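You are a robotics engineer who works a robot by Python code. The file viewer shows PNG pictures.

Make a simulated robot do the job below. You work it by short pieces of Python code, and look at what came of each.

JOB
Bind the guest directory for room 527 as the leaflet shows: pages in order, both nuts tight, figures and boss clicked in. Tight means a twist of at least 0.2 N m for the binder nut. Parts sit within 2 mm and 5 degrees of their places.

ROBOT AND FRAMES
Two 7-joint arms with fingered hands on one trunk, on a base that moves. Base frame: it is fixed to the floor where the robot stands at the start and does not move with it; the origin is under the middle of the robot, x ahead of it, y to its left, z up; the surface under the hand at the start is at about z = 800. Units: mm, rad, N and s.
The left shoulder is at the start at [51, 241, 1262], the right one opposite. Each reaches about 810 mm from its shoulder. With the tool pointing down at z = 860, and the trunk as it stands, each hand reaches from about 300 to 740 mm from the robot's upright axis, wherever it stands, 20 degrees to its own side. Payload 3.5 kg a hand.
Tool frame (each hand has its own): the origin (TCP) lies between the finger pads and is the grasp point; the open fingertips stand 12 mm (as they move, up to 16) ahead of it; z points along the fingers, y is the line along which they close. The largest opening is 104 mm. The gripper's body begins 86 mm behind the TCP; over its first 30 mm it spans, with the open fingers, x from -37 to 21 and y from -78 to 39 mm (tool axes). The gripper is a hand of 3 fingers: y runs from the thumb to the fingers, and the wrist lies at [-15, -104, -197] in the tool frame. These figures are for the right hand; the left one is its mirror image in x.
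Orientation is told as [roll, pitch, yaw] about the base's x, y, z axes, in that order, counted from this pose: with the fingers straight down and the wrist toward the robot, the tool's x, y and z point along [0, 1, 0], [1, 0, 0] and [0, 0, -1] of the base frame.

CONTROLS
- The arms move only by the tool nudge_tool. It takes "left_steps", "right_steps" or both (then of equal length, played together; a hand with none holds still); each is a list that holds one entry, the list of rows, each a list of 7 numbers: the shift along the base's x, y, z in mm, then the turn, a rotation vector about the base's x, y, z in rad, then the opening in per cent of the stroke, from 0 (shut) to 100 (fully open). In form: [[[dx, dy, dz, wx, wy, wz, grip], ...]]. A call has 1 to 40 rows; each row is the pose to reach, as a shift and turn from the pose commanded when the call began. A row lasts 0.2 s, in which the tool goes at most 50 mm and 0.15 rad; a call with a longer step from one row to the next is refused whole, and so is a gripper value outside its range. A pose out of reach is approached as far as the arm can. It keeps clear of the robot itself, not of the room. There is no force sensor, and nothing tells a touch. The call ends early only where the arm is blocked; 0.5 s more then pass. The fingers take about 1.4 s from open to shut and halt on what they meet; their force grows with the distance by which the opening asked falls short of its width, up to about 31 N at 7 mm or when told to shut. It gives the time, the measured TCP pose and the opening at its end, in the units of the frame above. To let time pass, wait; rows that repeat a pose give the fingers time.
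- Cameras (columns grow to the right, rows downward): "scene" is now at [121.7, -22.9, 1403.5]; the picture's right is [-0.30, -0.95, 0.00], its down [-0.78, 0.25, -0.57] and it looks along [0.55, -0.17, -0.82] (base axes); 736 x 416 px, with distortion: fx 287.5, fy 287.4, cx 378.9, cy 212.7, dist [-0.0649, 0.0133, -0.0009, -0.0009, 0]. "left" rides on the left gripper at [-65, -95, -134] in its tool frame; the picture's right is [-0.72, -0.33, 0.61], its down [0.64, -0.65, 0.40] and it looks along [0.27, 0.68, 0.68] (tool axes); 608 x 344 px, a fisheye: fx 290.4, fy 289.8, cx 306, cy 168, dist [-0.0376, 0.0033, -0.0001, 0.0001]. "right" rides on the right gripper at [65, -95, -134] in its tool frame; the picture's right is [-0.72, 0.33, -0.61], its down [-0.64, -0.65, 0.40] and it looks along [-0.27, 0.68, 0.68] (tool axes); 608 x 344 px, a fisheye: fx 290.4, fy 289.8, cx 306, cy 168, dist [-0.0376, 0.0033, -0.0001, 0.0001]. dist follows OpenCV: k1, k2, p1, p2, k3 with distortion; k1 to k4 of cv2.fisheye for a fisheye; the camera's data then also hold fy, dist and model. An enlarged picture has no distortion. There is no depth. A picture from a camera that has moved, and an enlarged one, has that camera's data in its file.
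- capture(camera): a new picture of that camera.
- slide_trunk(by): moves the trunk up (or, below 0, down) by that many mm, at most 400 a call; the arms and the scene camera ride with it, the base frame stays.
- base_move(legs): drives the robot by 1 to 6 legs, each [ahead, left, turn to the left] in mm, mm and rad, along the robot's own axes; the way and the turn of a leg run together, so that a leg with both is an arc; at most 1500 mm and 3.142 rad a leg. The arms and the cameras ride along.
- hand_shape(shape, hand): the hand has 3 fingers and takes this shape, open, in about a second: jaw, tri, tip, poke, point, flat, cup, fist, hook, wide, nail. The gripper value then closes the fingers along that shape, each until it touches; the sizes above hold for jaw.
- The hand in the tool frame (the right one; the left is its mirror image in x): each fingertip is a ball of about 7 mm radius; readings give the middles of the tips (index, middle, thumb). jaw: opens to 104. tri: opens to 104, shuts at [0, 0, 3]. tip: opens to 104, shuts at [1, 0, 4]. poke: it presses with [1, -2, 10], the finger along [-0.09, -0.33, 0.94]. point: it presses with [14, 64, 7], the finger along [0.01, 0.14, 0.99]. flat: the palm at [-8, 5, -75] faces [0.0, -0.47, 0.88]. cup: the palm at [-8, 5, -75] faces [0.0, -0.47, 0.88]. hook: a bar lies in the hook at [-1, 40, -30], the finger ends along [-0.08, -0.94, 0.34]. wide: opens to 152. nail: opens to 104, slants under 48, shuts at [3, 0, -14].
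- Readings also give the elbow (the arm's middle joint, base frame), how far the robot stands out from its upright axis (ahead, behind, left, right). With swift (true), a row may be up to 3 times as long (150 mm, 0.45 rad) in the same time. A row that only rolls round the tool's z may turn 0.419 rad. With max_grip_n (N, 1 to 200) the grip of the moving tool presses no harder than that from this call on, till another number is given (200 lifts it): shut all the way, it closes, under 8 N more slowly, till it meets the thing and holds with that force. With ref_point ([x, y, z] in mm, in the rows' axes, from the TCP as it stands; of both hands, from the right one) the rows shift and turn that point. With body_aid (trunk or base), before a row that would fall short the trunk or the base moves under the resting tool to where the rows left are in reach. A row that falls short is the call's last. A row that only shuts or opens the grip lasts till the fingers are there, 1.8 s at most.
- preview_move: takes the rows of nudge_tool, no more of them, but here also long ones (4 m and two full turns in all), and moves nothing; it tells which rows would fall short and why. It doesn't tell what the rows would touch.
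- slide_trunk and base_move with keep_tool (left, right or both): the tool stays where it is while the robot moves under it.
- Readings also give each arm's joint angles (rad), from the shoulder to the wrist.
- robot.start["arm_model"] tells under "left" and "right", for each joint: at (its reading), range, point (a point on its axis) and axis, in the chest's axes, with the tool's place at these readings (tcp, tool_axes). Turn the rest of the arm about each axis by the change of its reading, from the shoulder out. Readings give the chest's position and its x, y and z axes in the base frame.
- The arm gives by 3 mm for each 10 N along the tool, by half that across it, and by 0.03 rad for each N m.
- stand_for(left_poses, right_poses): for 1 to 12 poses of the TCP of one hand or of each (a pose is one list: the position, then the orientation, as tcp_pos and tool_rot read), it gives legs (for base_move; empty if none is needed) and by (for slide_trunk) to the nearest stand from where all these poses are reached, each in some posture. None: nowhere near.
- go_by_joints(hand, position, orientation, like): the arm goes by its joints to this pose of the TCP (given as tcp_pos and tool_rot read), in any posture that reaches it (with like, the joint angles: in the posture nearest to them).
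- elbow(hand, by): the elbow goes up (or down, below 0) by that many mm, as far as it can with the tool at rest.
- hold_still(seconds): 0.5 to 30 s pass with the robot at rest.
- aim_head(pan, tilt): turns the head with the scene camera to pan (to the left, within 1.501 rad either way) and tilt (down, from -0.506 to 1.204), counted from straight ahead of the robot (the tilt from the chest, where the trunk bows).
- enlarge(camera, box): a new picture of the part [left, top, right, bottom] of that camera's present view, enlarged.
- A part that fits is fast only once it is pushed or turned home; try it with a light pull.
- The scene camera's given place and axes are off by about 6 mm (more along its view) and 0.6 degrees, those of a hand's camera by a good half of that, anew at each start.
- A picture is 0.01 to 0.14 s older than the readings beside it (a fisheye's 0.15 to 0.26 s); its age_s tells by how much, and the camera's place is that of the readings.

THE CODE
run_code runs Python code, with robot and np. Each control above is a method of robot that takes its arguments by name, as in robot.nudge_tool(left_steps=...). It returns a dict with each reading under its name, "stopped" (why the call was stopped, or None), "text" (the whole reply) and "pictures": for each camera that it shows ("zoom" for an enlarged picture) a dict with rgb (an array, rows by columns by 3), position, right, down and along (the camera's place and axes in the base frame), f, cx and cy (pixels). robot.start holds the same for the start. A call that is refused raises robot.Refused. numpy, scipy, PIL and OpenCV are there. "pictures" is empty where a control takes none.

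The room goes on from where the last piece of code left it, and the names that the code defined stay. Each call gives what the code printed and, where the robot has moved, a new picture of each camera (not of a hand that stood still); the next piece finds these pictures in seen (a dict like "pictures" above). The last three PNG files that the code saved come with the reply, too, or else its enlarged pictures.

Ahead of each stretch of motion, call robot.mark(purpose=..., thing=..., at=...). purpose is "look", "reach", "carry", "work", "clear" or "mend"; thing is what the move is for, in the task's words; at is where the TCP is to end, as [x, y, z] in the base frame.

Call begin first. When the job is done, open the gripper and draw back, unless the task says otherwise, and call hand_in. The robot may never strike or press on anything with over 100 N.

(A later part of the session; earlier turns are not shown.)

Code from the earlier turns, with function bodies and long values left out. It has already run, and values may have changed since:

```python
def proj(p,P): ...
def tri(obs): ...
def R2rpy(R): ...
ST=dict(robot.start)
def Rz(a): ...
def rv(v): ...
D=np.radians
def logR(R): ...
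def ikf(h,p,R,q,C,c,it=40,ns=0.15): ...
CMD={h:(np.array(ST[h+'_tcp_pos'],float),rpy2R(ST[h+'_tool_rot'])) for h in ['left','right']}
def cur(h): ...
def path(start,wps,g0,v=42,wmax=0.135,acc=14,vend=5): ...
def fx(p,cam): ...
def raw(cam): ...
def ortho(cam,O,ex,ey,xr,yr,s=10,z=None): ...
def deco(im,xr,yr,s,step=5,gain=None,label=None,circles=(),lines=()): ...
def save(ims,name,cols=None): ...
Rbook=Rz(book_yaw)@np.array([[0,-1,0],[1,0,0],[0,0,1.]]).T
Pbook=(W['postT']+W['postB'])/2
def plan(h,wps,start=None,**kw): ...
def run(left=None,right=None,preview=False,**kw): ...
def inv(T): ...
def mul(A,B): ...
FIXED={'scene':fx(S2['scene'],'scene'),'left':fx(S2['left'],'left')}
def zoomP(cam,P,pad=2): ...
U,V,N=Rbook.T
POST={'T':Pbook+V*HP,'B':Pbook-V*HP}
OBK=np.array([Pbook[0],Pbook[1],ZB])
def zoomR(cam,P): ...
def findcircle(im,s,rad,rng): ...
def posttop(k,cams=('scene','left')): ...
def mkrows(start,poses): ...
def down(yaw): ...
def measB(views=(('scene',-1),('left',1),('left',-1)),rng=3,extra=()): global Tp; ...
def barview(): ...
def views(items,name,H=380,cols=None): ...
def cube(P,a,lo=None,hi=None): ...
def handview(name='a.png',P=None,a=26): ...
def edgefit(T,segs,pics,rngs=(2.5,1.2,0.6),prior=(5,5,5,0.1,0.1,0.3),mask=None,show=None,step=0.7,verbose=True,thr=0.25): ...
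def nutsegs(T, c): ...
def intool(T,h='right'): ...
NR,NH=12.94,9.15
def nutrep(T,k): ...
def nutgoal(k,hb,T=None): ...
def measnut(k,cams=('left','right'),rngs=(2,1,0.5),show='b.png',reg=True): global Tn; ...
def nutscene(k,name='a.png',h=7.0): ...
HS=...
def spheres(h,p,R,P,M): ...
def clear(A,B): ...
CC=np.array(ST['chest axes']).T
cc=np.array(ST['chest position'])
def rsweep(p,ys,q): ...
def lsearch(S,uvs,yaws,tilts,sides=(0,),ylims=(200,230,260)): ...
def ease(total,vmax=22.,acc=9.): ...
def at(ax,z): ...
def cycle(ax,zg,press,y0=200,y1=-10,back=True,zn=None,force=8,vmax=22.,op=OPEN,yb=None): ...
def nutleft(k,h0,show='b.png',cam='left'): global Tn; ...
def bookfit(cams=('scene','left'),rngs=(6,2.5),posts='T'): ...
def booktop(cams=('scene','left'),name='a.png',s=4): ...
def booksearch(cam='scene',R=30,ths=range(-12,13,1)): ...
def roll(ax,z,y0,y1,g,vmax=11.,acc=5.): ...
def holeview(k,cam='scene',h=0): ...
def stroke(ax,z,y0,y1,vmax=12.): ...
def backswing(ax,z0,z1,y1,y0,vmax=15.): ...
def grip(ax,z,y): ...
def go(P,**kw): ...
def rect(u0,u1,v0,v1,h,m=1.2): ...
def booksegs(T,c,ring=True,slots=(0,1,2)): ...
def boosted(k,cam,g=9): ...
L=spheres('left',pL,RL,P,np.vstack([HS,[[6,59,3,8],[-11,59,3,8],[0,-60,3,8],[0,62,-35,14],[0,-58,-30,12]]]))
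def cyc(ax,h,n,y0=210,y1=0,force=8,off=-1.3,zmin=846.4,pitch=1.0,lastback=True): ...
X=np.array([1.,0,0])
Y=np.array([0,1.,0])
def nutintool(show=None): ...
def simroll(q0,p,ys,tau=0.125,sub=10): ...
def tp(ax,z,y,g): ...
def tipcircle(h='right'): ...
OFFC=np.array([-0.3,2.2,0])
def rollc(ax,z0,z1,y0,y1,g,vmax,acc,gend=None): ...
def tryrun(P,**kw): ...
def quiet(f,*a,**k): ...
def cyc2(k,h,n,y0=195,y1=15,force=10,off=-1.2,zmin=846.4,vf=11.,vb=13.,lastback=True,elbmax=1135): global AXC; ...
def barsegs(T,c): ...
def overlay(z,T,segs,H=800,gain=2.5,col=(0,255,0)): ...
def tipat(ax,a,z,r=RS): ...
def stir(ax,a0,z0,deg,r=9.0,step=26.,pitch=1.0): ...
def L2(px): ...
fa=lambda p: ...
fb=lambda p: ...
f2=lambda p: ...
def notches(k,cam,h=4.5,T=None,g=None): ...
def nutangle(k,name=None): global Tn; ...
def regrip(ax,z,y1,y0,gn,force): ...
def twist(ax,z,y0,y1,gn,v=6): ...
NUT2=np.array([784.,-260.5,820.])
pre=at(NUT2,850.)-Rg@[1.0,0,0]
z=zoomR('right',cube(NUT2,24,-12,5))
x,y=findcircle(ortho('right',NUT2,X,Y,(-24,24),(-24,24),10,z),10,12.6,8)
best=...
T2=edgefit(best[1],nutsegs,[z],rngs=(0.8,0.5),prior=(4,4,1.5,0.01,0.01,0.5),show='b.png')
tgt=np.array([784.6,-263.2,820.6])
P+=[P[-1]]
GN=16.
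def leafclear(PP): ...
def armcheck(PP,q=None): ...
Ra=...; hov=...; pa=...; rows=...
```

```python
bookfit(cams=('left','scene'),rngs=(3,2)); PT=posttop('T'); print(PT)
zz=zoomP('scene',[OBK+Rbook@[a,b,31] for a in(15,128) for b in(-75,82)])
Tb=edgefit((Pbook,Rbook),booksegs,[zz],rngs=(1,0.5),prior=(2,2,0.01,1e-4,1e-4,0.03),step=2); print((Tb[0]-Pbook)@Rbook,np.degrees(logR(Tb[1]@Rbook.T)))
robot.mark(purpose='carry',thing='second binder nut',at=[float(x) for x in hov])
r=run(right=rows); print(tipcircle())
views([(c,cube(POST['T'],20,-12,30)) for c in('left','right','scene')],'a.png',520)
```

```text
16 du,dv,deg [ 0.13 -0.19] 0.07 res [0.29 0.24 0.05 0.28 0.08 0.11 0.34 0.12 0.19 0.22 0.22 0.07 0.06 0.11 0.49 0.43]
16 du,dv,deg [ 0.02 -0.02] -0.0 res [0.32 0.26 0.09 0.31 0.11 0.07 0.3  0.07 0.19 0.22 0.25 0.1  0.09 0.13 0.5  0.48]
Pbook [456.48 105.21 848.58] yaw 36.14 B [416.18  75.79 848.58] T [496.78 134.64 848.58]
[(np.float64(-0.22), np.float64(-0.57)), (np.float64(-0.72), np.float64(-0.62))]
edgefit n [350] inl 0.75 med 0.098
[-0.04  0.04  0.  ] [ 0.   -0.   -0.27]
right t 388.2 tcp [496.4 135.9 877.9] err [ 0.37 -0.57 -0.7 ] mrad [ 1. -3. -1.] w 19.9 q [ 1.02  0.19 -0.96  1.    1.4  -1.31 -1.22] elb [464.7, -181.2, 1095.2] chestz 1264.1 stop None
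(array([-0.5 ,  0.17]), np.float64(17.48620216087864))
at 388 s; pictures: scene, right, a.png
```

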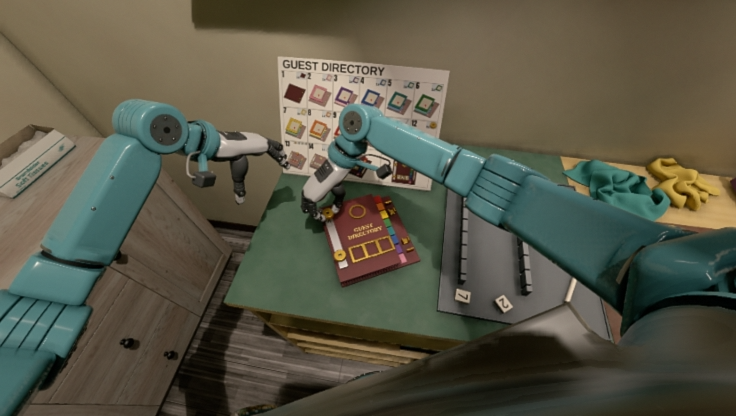

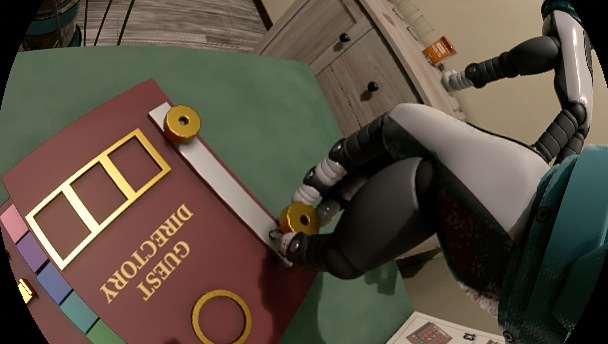

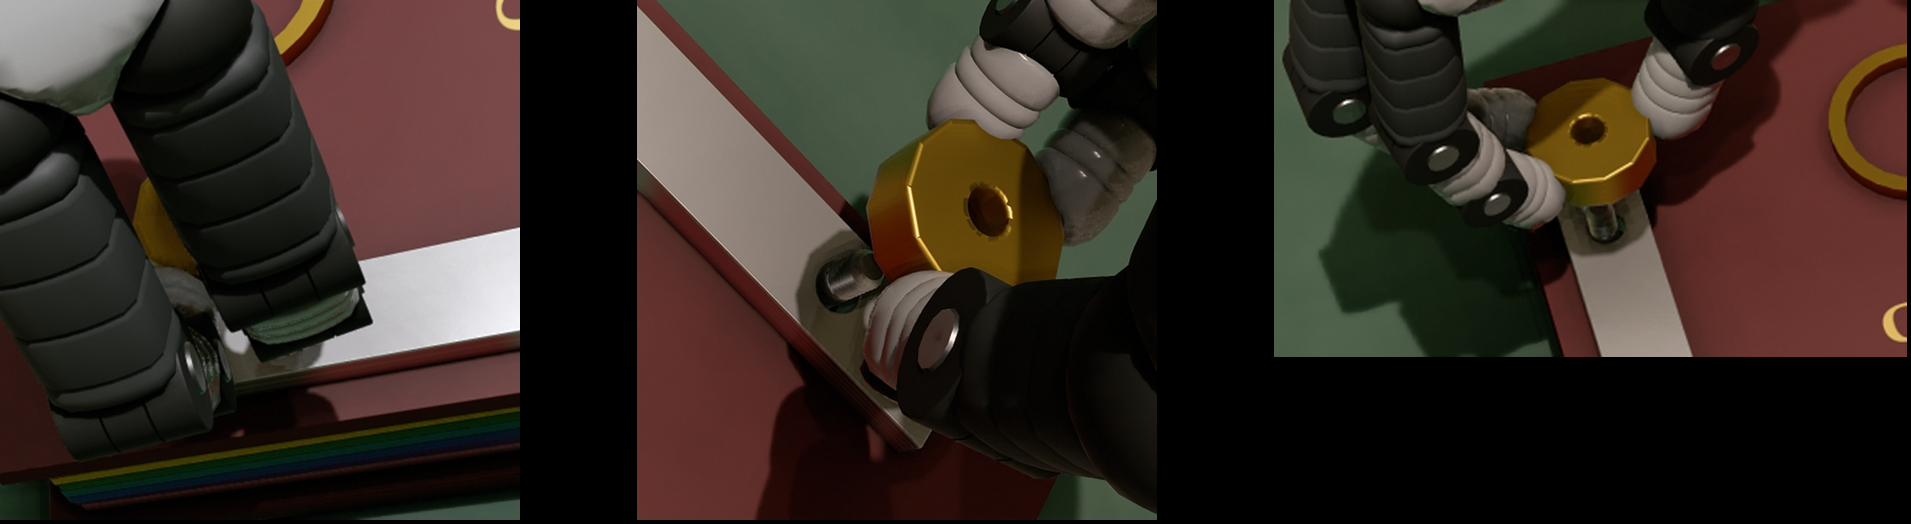

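```python
EB=D(-0.27)
def Tbook(): return (Pbook.copy(),Rz(EB)@Rbook)
def movecam(F,A):
    G=dict(F); G['position']=A[0]+A[1]@np.array(F['position'])
    for k in ('right','down','along'): G[k]=A[1]@np.array(F[k])
    return G
def regedge(cam='right',show=None,segs=booksegs,rngs=(5,2.5,1.2,0.6),ini=None):
    FIXED.pop(cam,None); F=fx(raw(cam),cam); zs_=[]
    for reg in ([(15,-75),(128,-25)],[(48,33),(96,81)]):
        pts=[Pbook+Rbook@[a,b,-12] for a in (reg[0][0],reg[1][0]) for b in (reg[0][1],reg[1][1])]; uv=proj(F,pts); H,Wd=F['rgb'].shape[:2]
        if ((uv>0)&(uv<[Wd,H])).all(1).sum()>=1: zs_.append(zoomR(cam,pts))
    T0=Tbook(); T0=(T0[0]+(OFFC if ini is None else ini),T0[1])
    T=edgefit(T0,segs,zs_,rngs=rngs,prior=(6,6,4,0.012,0.012,0.02),step=1.5,show=show)
    A=mul(Tbook(),inv(T)); FIXED[cam]=movecam(F,A); print(cam,'book seen at',((T[0]+T[1]@[72,0,-12])-(Pbook+Rbook@[72,0,-12])).round(2),np.degrees(logR(T[1]@Tbook()[1].T)).round(2))
regedge('right','b.png')
PTX=POST['T']+Rbook@[-0.4,-0.55,0]
Tn=(at(POST['T'],878.3),Rz(D(8.5+212)))
zs_=[zoomP(c,cube(Tn[0],17,-12,3)) for c in ('scene','right')]
Tn=edgefit(Tn,nutsegs,zs_,rngs=(4,2,1,0.5),prior=(5,5,5,0.05,0.05,0.3),show='a.png'); nutrep(Tn,'T'); intool(Tn)
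ims=[]
for c in ('scene','right'):
    z=zoomP(c,cube(POST['T'],8,-14,2)); d=(POST['T']-z['position']); d[2]=0; d/=np.linalg.norm(d); ex=np.cross(d,[0,0,1.]); print(c,'picture right in u,v',(ex@Rbook)[:2])
    ims.append(deco(ortho(c,POST['T'],ex,np.array([0,0,1.]),(-8,8),(-18,6),28,z),(-8,8),(-18,6),28,1,label=c,gain=3))
save(ims,'c.png')
```

```text
edgefit n [484, 108] inl 0.63 med 0.095
right book seen at [1.03 2.26 0.47] [-0.49  0.1   0.73]
edgefit n [134, 97] inl 0.55 med 0.18
nut top rel. post top [ 1.17 -1.9  28.55] bottom [ 2.07 -1.38 19.46] lean u,v deg [-5.65 -3.28] corner dir 1.5
in tool [ 2.69 -2.03  0.77] tilt(deg) about tool x,y [ 6.02 -2.21] corner dir -118.5
scene picture right in u,v [ 1.   -0.05]
right picture right in u,v [0.45 0.89]
at 388 s; pictures: b.png, a.png, c.png
```

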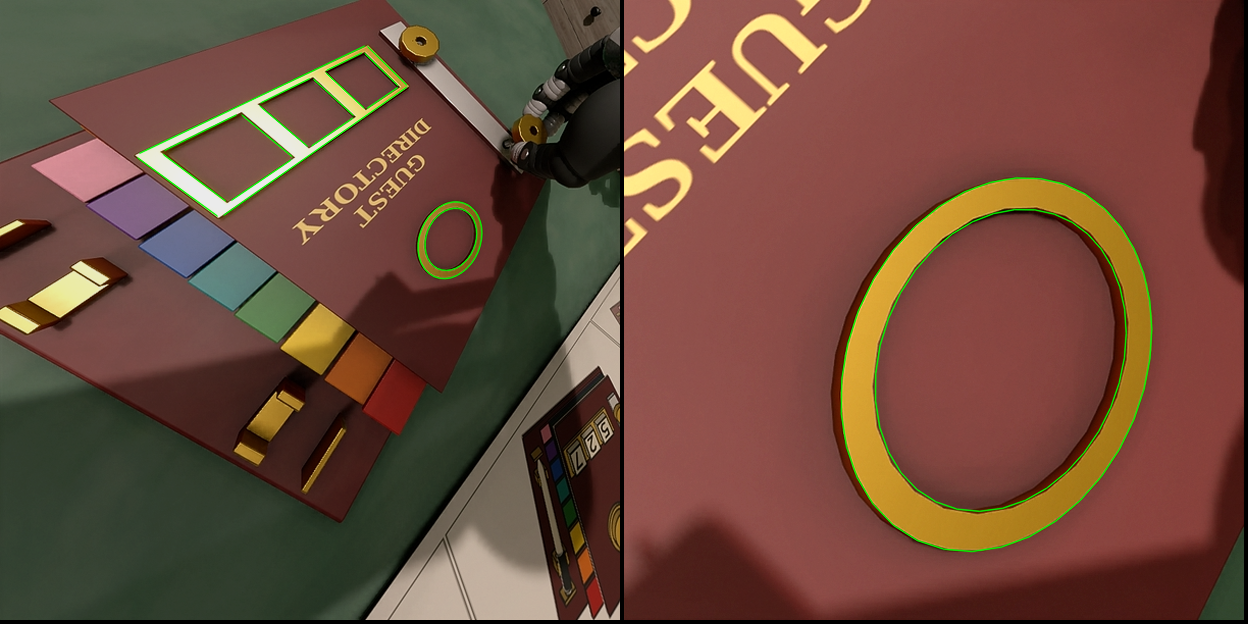

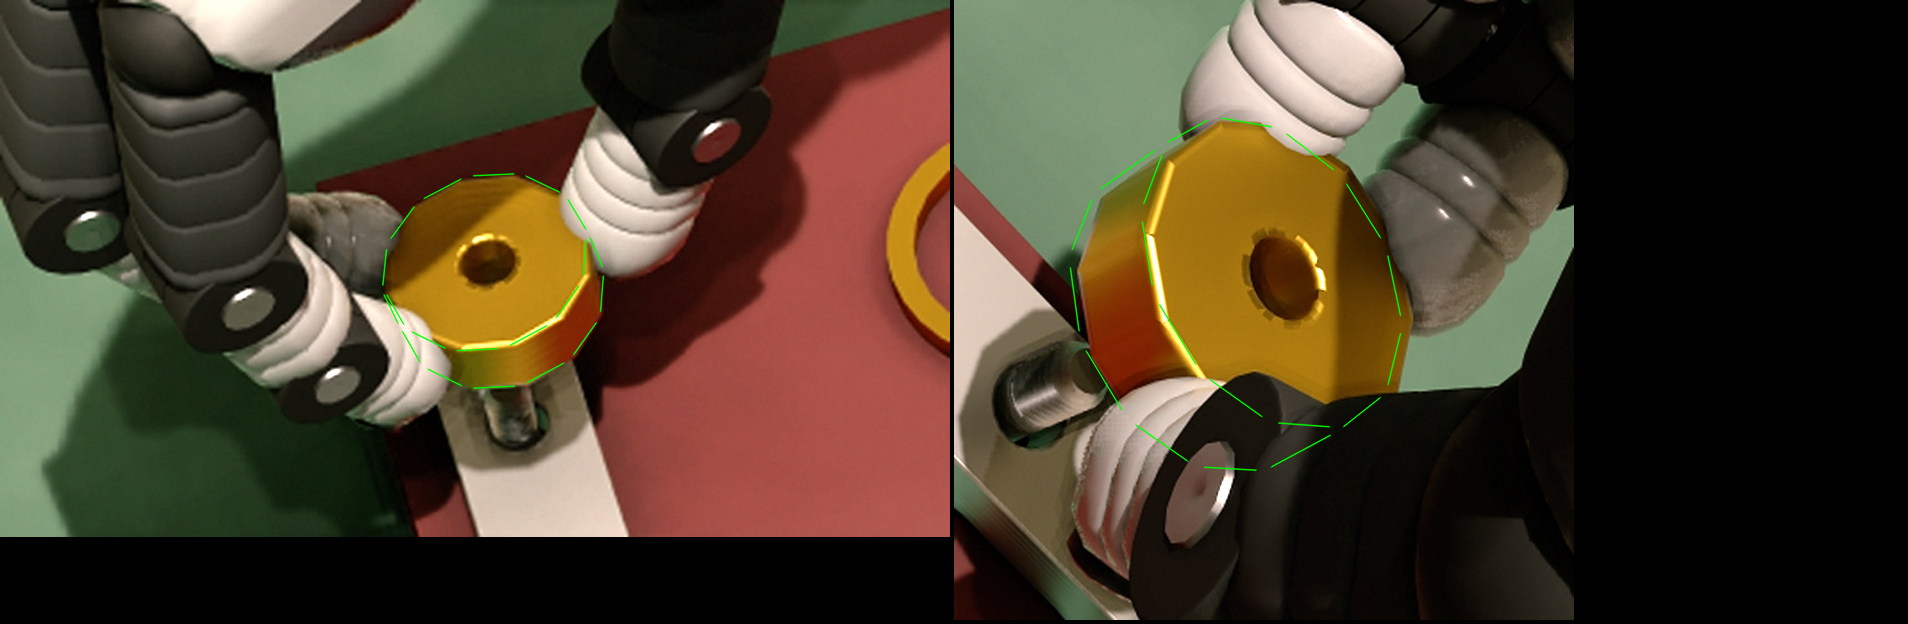

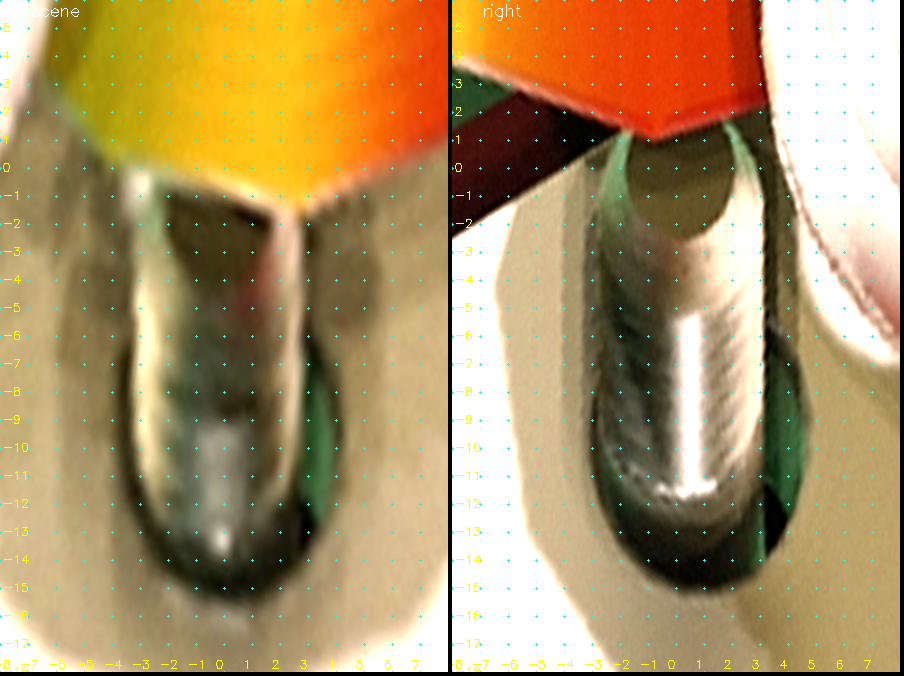

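```python
def nut2view(Tn,cams=('scene','right'),show='a.png',rngs=(2,1,0.5)):
    Ts=[];ims=[];obs=[]
    for c in cams:
        z=zoomP(c,cube(Tn[0],17,-12,3)); T=edgefit(Tn,nutsegs,[z],rngs=rngs,prior=(3,3,1.0,0.06,0.06,0.3)); nutrep(T,'T'); Ts.append(T); ims.append(overlay(z,T,nutsegs,520,1.8))
        obs.append((z,proj(z,T[0]-T[1][:,2]*NH/2)))
    Xc,e=tri(obs); Rm=rv(logR(Ts[1][1]@Ts[0][1].T)*0.6)@Ts[0][1]; T=(Xc+Rm[:,2]*NH/2,Rm); print('crossed',e); nutrep(T,'T'); save(ims,show); return T
Tn=nut2view(Tn); intool(Tn)
```

```text
edgefit n [128] inl 0.74 med 0.055
nut top rel. post top [ 1.46 -2.02 28.4 ] bottom [ 1.75 -1.54 19.27] lean u,v deg [-1.83 -2.95] corner dir 7.2
edgefit n [122] inl 0.73 med 0.077
nut top rel. post top [ 1.89 -1.18 29.67] bottom [ 2.24 -1.19 20.53] lean u,v deg [-2.25  0.09] corner dir 7.0
crossed [0.51, 0.51]
nut top rel. post top [ 1.3  -1.29 28.44] bottom [ 1.63 -1.11 19.3 ] lean u,v deg [-2.08 -1.13] corner dir 7.1
in tool [ 2.1  -2.24  0.88] tilt(deg) about tool x,y [ 2.17 -0.62] corner dir -112.9
at 388 s; pictures: a.png
```

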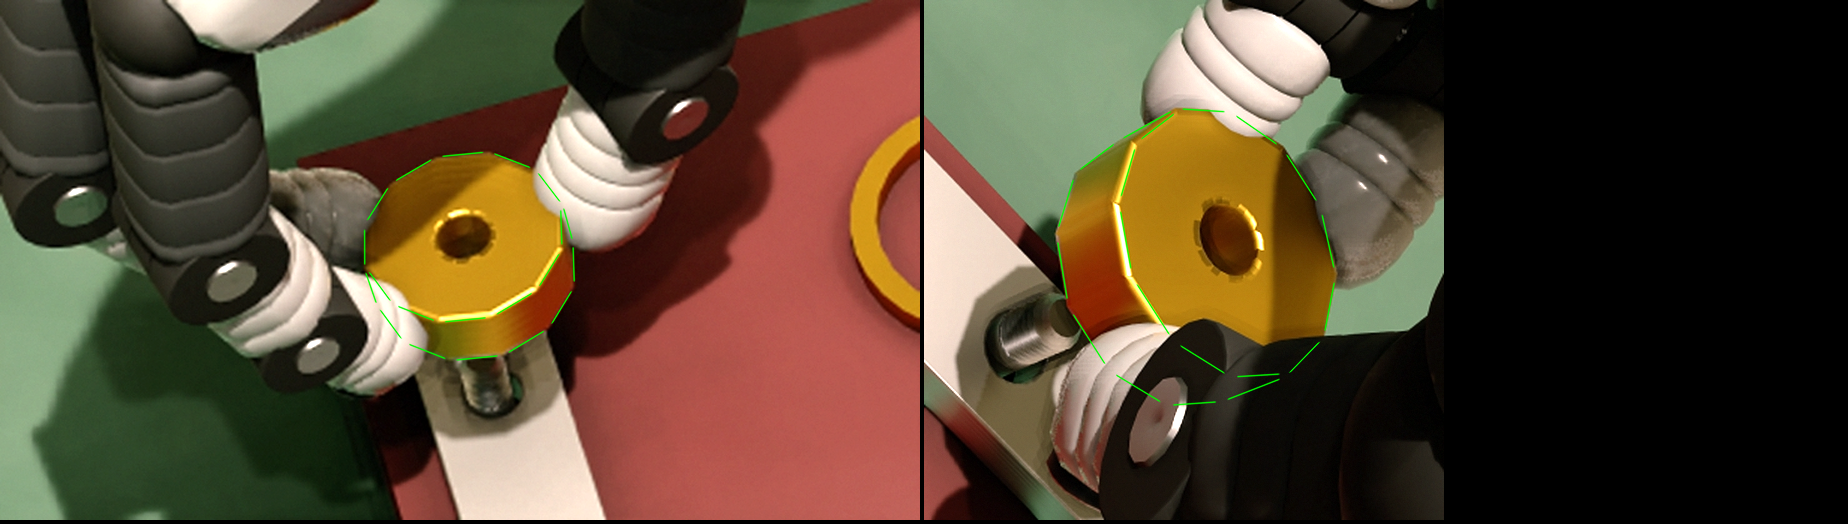

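```python
NTc=mul(inv(CMD['right']),Tn)
Tg=(POST['T']+Rbook@[-0.1,0,14.0],Rz(np.arctan2(Tn[1][1,0],Tn[1][0,0])))
G=mul(Tg,inv(NTc)); print(G[0],np.degrees(R2rpy(G[1])))
robot.mark(purpose='carry',thing='second binder nut',at=[float(x) for x in G[0]])
rows=plan('right',[dict(p=G[0],R=G[1],v=6)],vend=2,acc=4); rows+=[rows[-1]]
r=run(right=rows)
regedge('right'); Tn=nut2view(mul(CMD['right'],NTc))
```

```text
[496.31 138.33 864.24] [  0.79  -2.23 134.98]
right t 389.4 tcp [497.  138.3 864.4] err [ 0.69 -0.03  0.16] mrad [-4. -4.  0.] w 19.9 q [ 1.01  0.15 -0.94  0.9   1.43 -1.29 -1.3 ] elb [460.1, -173.6, 1093.8] chestz 1264.1 stop None
edgefit n [444, 108] inl 0.94 med 0.019
right book seen at [-0.26  2.94  0.39] [-0.43  0.22  0.77]
edgefit n [126] inl 0.78 med 0.059
nut top rel. post top [-0.59 -0.99 15.48] bottom [-0.66 -0.73  6.33] lean u,v deg [ 0.47 -1.65] corner dir 8.3
edgefit n [118] inl 0.69 med 0.094
nut top rel. post top [ 0.44  0.34 14.88] bottom [0.52 0.2  5.74] lean u,v deg [-0.5  0.9] corner dir 6.9
crossed [0.12, 0.12]
nut top rel. post top [-0.6   0.68 13.5 ] bottom [-0.58  0.7   4.35] lean u,v deg [-0.12 -0.12] corner dir 7.5
at 389 s; pictures: scene, right, a.png
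```

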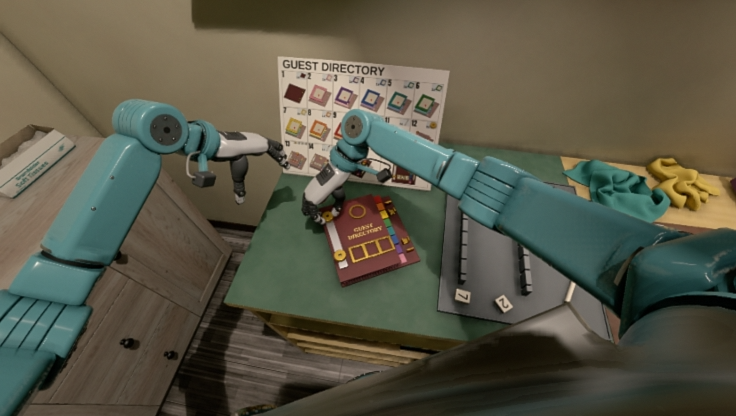

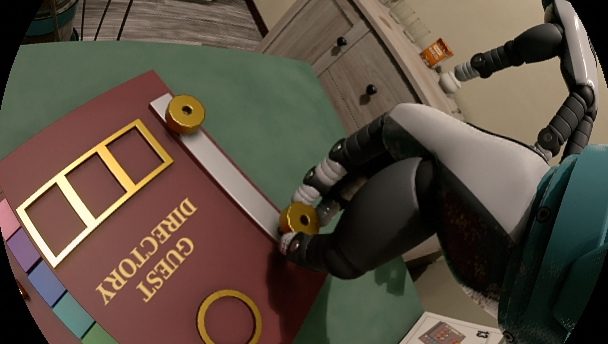

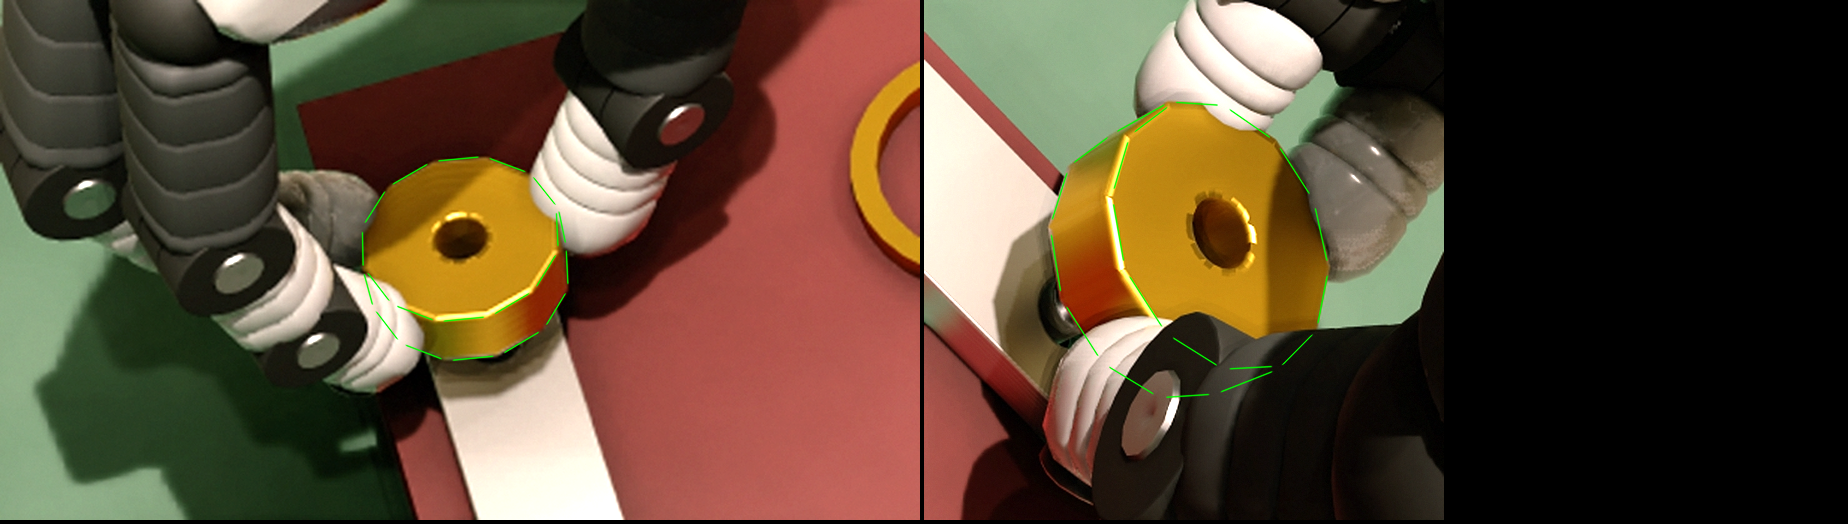

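```python
pa,Ra=CMD['right']; NTc=mul(inv(CMD['right']),Tn)
d=U*0.3-V*0.6
robot.mark(purpose='carry',thing='second binder nut',at=[float(x) for x in pa+d+[0,0,-8]])
r=go([(pa+d+[0,0,-h],Ra,GN) for h in (1,3,5,6.7,8,8,8)]); print(ST['right_fingertips'],tipcircle())
regedge('right'); T=mul(CMD['right'],NTc); Tn=nut2view((T[0]+[0,0,1.2],T[1]))
save([holeview('T')],'b.png')
```

```text
right t 390.9 tcp [496.6 138.1 856.7] err [0.59 0.37 0.46] mrad [-6. -5. -2.] w 19.0 q [ 1.    0.14 -0.94  0.88  1.43 -1.28 -1.32] elb [457.5, -173.0, 1091.4] chestz 1264.1 stop None
[[6.0, 16.4, 4.0], [-10.0, 13.9, 3.5], [0.6, -17.0, 2.7]] (array([0.34, 0.18]), np.float64(17.180659655619248))
edgefit n [448, 108] inl 0.91 med 0.008
right book seen at [-0.51  2.08  0.55] [-0.34  0.04  0.74]
edgefit n [130] inl 0.71 med 0.066
nut top rel. post top [-0.07 -0.57  6.34] bottom [-0.07 -0.42 -2.81] lean u,v deg [ 0.01 -0.9 ] corner dir 8.7
edgefit n [115] inl 0.73 med 0.06
nut top rel. post top [ 1.2  -0.36  8.47] bottom [ 1.49 -0.45 -0.67] lean u,v deg [-1.77  0.61] corner dir 5.7
crossed [0.42, 0.42]
nut top rel. post top [-0.26  0.03  6.29] bottom [-0.09  0.03 -2.86] lean u,v deg [-1.07 -0.01] corner dir 6.9
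scene parallax [0.03 0.7 ]
at 391 s; pictures: scene, right, a.png, b.png
```

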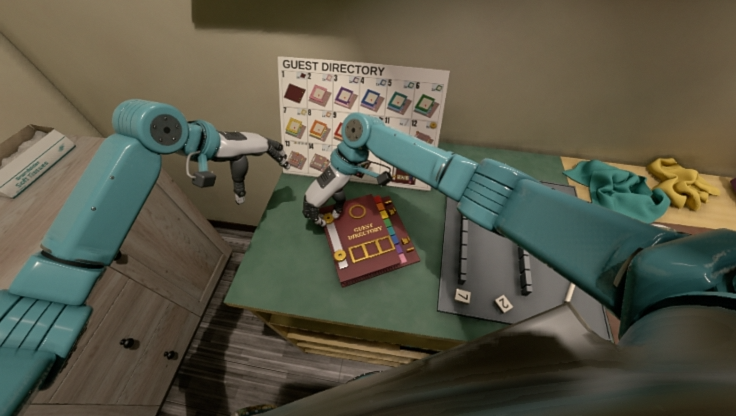

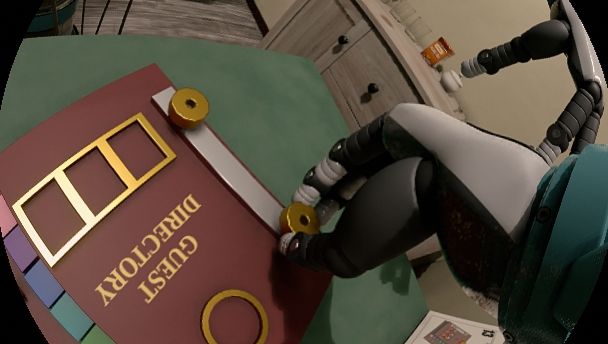

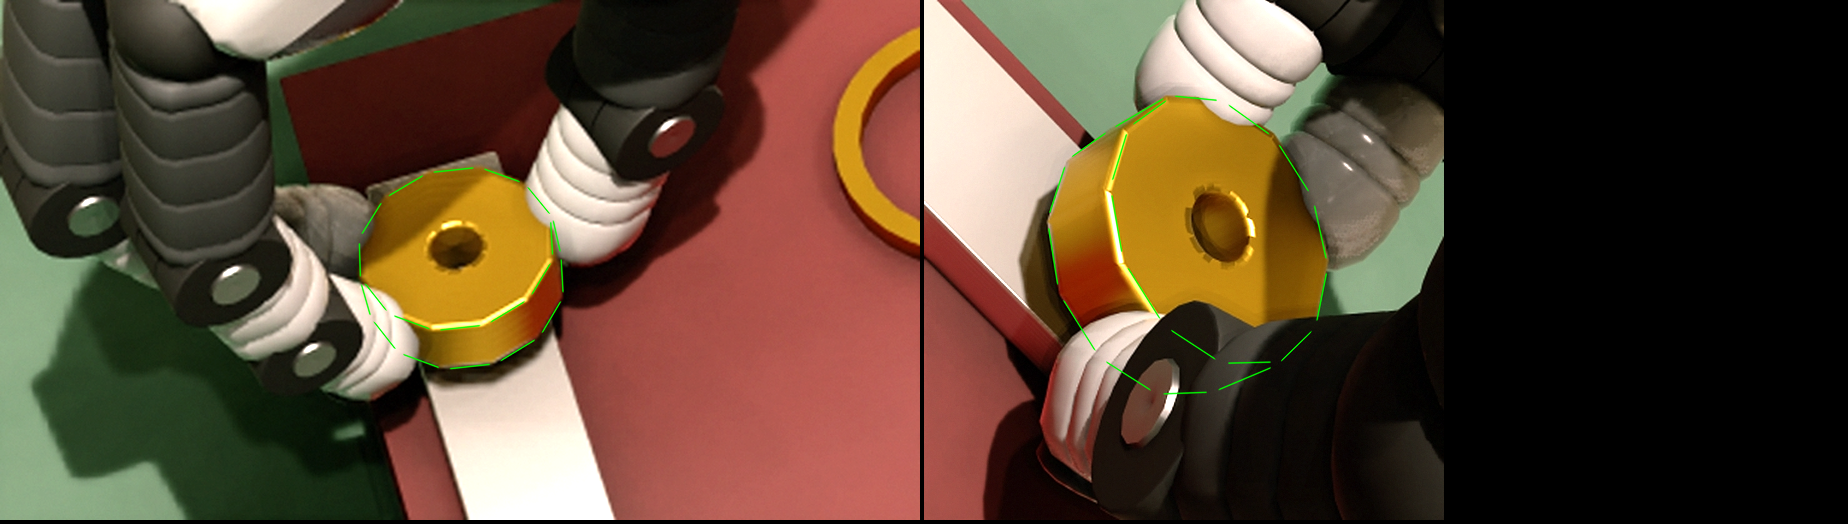

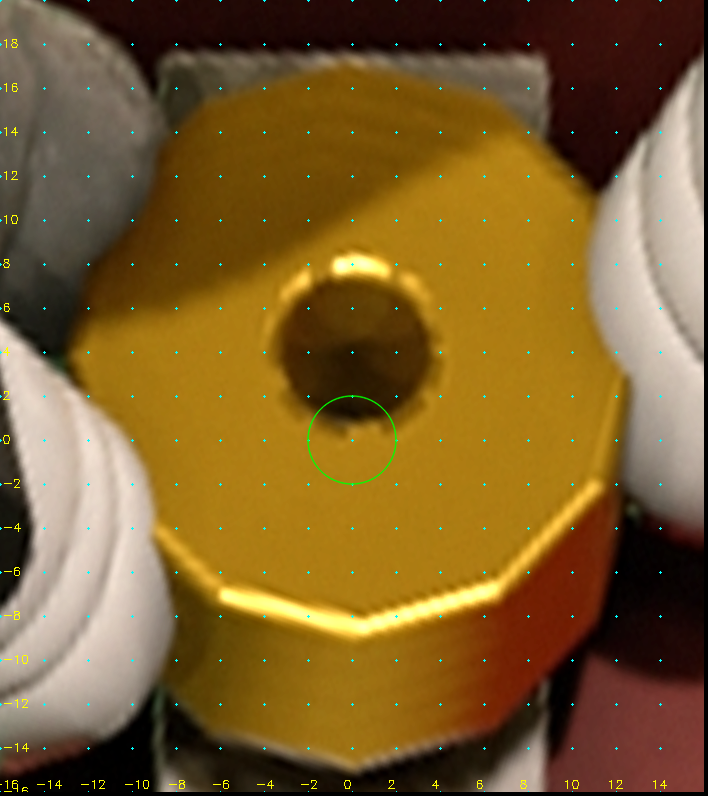

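```python
pa,Ra=CMD['right']; C3=np.array([0.0,0,4.5]); AXT=pa+Ra@C3; print(AXT-POST['T'])
P=[]
for i,a in enumerate(ease(120,8.3,4)):
    Rr=Rz(D(-a))@Ra; P.append((AXT+[0,0,-min(i+1,2)*0.4-a/360]-Rr@C3,Rr,GN))
P+=[P[-1]]*2; armcheck(P)
robot.mark(purpose='work',thing='second binder nut',at=[float(x) for x in P[-1][0]])
r=go(P); print(ST['right_fingertips'],tipcircle())
FIXED.pop('right',None); bookfit(cams=('left','scene'),rngs=(4,2))
Tn=(Tn[0],Rz(D(7))); nutleft('T',6.4,'b.png'); save([boosted('T','left',4),nutangle('T')],'a.png')
```

```text
[-0.94  3.18  3.17]
left clear 51 leaflet 136 ik err 0.0 max joint speed 1.1 min|q6| 0.97 q end [ 0.57 -0.03 -0.82  1.47 -0.29 -1.53  1.14] elbow [ 352. -182. 1005.]
right t 394.7 tcp [496.3 136.2 855. ] err [ 0.61 -1.51 -0.1 ] mrad [-4. -3.  1.] w 19.3 q [ 0.58 -0.03 -0.84  1.47 -0.28 -1.54  1.14] elb [357.9, -182.0, 1007.5] chestz 1263.6 stop None
[[6.6, 14.9, 4.0], [-9.8, 14.1, 2.0], [-0.3, -17.2, 2.5]] (array([-0.88, -0.28]), np.float64(16.925910398337322))
3 du,dv,deg [ 0.04 -0.16] 0.1 res [0.13 0.48 0.44]
3 du,dv,deg [ 0.   -0.03] 0.01 res [0.12 0.44 0.41]
Pbook [456.35 105.06 848.58] yaw 36.25 B [416.11  75.56 848.58] T [496.59 134.57 848.58]
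edgefit n [130] inl 0.85 med 0.068
nut top rel. post top [0.62 0.17 4.74] bottom [ 0.22  0.22 -4.41] lean u,v deg [ 2.48 -0.31] corner dir 8.7
height if centred 5.73 across [ 0.02 -0.05]
corner rel. book 2.8 quality 0.36 nut in tool [-0.5  2.   2. ]
at 395 s; pictures: scene, right, b.png, a.png
```

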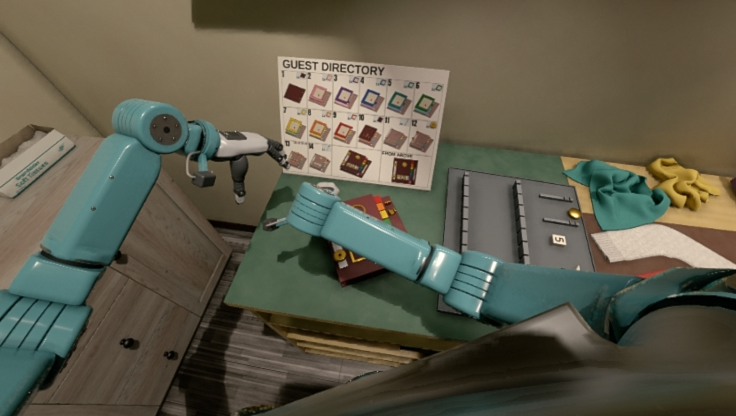

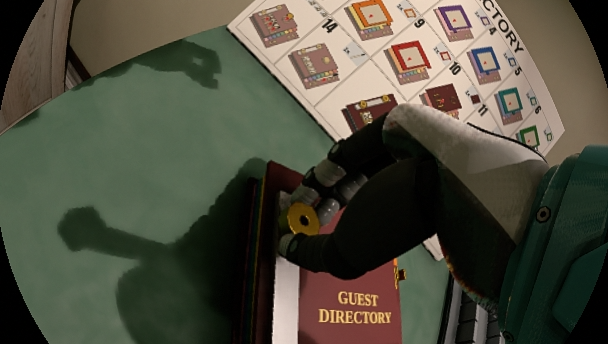

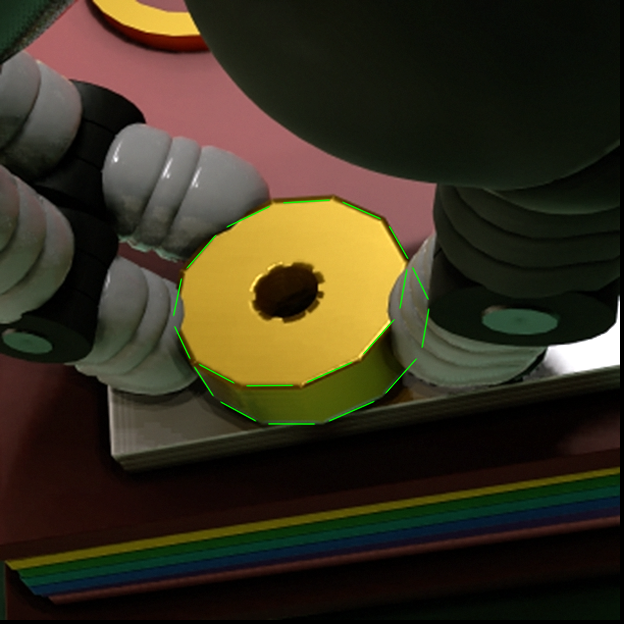

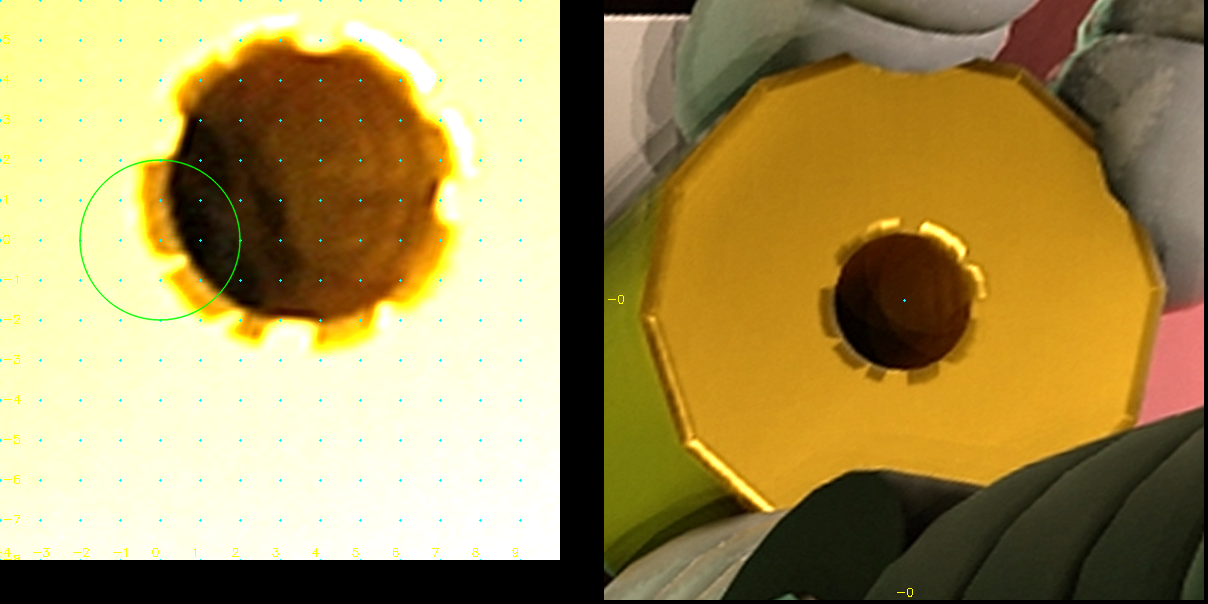

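```python
OFFT=np.array([-0.6,2.6,0]); CEN=np.array([-0.5,0,0]); GN=16.
def backopen(k,z,y0):
    ax=POST[k]+OFFT; pa,Ra=CMD['right']; y1=np.degrees(R2rpy(Ra)[2])
    P=[(pa,Ra,38)]*3+[tp(ax,z,y1+5,38)]+rollc(ax,z,z,y1+5,y0,38,12,6,33); P+=[P[-1]]+[tp(ax,z,y0,GN)]*4
    return quiet(go,P,max_grip_n=FORCE)
def okgrip():
    c,rr=tipcircle(); return 12<ST['right_grip_width']<24 and abs(c[0]+1)<4.5 and abs(c[1])<4.5 and not ST['stopped']
def status(tag):
    c,rr=tipcircle(); e=logR(cur('right')[1]@CMD['right'][1].T)[2]*1000
    print(tag,'t',ST['time'],'w',ST['right_grip_width'],'centre',c.round(1),'thumb x',ST['right_fingertips'][2][0],'yaw err',round(e),'elb z',ST['right_elbow'][2],'err',(cur('right')[0]-CMD['right'][0]).round(1))
def bookmoved(k):
    B0=POST[k].copy(); V0=V.copy(); _,o2=quiet(bookfit,cams=('left','scene'),rngs=(5,2)); d=POST[k]-B0; dth=np.degrees(np.arcsin(np.cross(V0,V)[2])); print('  book',d[:2].round(1),round(dth,2)); return 'too few' in o2 or np.linalg.norm(d)>2.5 or abs(dth)>1.2
def cyc3(k,h,n,y0=145,y1=5,press=0.):
    for i in range(n):
        z=848.6+h-2.3; backopen(k,z,y0); status('grip')
        if not okgrip() or bookmoved(k): print('STOP'); return h
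        dh=(y0-y1)/360; P=rollc(POST[k]+OFFT,z-press,z-dh-press,y0,y1,GN,9,4.5); quiet(go,P+[P[-1]]); h-=dh; status('turn')
        if not okgrip() or abs(ST['right_fingertips'][2][0])>3: print('STOP'); return h
    return h
FORCE=14
hT=cyc3('T',6.6,2,press=0.6)
bookmoved('T'); nutleft('T',hT,None); save([boosted('T','left',4),nutangle('T')],'a.png')
```

```text
grip t 401.3 w 20.2 centre [-1.2  0.5] thumb x 0.6 yaw err 0 elb z 1107.4 err [0.1 0.3 1.1]
  book [0.1 0.1] -0.11
turn t 405.4 w 18.6 centre [-1.8 -0.4] thumb x 0.8 yaw err 2 elb z 1026.8 err [0.3 1.9 0.9]
grip t 412.5 w 20.6 centre [-1.1  1.2] thumb x 1.0 yaw err -3 elb z 1113.4 err [ 0.2 -0.1 -0.3]
  book [-0.5  1.8] 2.36
STOP
  book [-0.  0.] 0.0
edgefit n [66] inl 0.71 med 0.096
nut top rel. post top [-2.14  1.36  8.71] bottom [-2.1   1.57 -0.44] lean u,v deg [-0.29 -1.27] corner dir 2.0
height if centred 6.25 across [-0.67  1.89]
corner rel. book 16.2 quality 0.71 nut in tool [-3.8  3.6 -0.9]
at 413 s; pictures: scene, right, a.png
```

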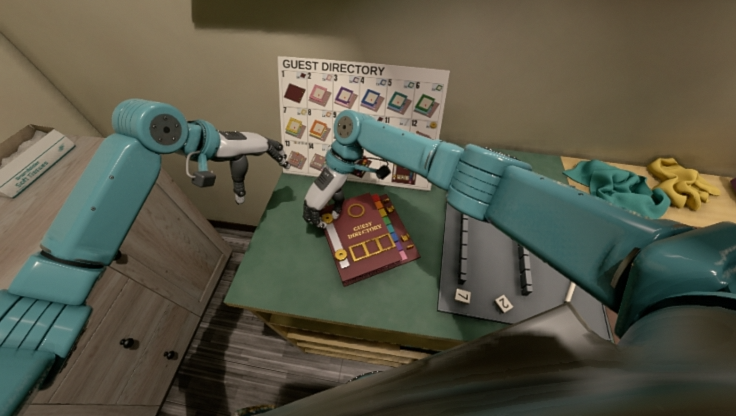

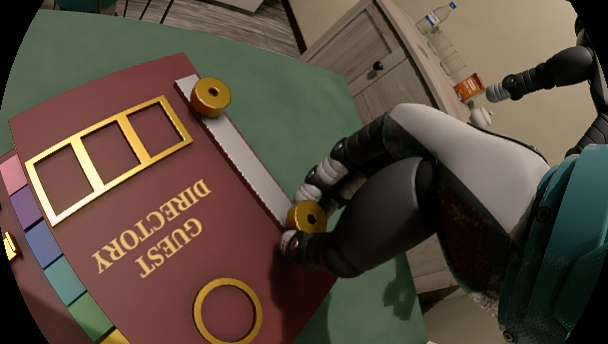

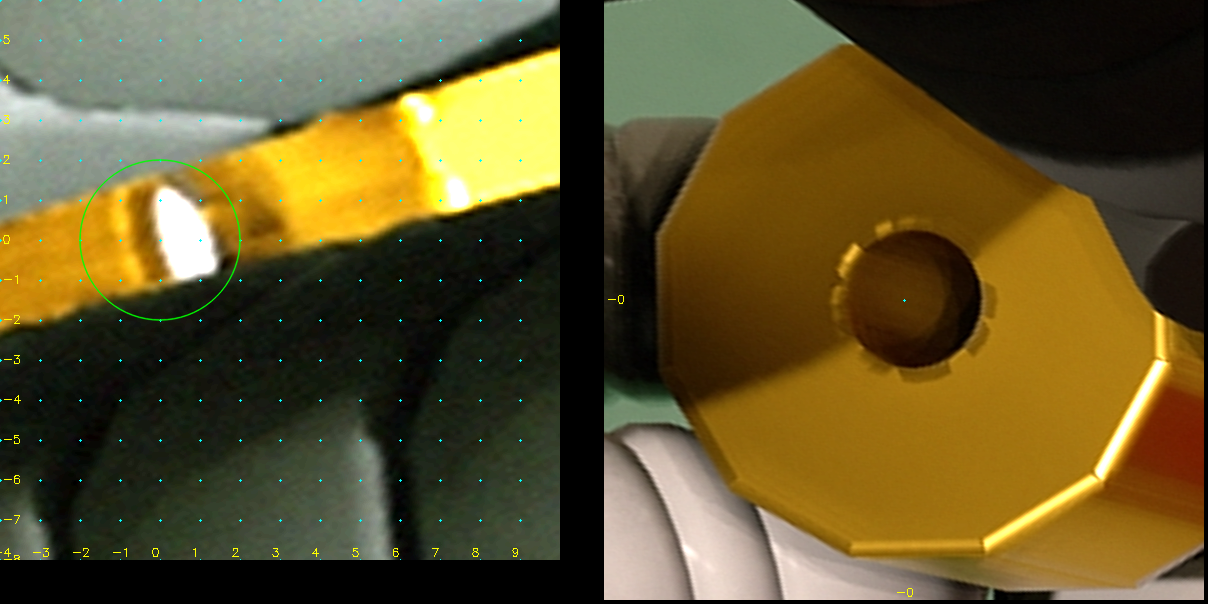

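```python
regedge('right')
print(ST['right_fingertips'])
Tn=nut2view((POST['T']+[0,0,7.],Rz(D(16.2+38.6))),rngs=(3,2,1,0.5))
save([holeview('T')],'b.png'); handview('c.png')
```

```text
edgefit n [397, 107] inl 0.61 med 0.145
right book seen at [1.28 2.01 1.63] [-0.77 -0.44  0.74]
[[6.2, 17.3, 2.1], [-11.0, 15.8, 4.4], [1.0, -16.3, 1.9]]
edgefit n [137] inl 0.88 med 0.074
nut top rel. post top [-0.22 -1.08  7.14] bottom [-0.07 -0.82 -2.  ] lean u,v deg [-0.9  -1.59] corner dir 23.6
edgefit n [118] inl 0.71 med 0.098
nut top rel. post top [-0.8   0.2   6.55] bottom [-0.82  0.25 -2.6 ] lean u,v deg [ 0.08 -0.29] corner dir 25.0
crossed [0.41, 0.41]
nut top rel. post top [-0.27 -0.31  6.82] bottom [-0.22 -0.18 -2.33] lean u,v deg [-0.31 -0.81] corner dir 24.4
scene parallax [0.06 0.7 ]
at 413 s; pictures: a.png, b.png, c.png
```

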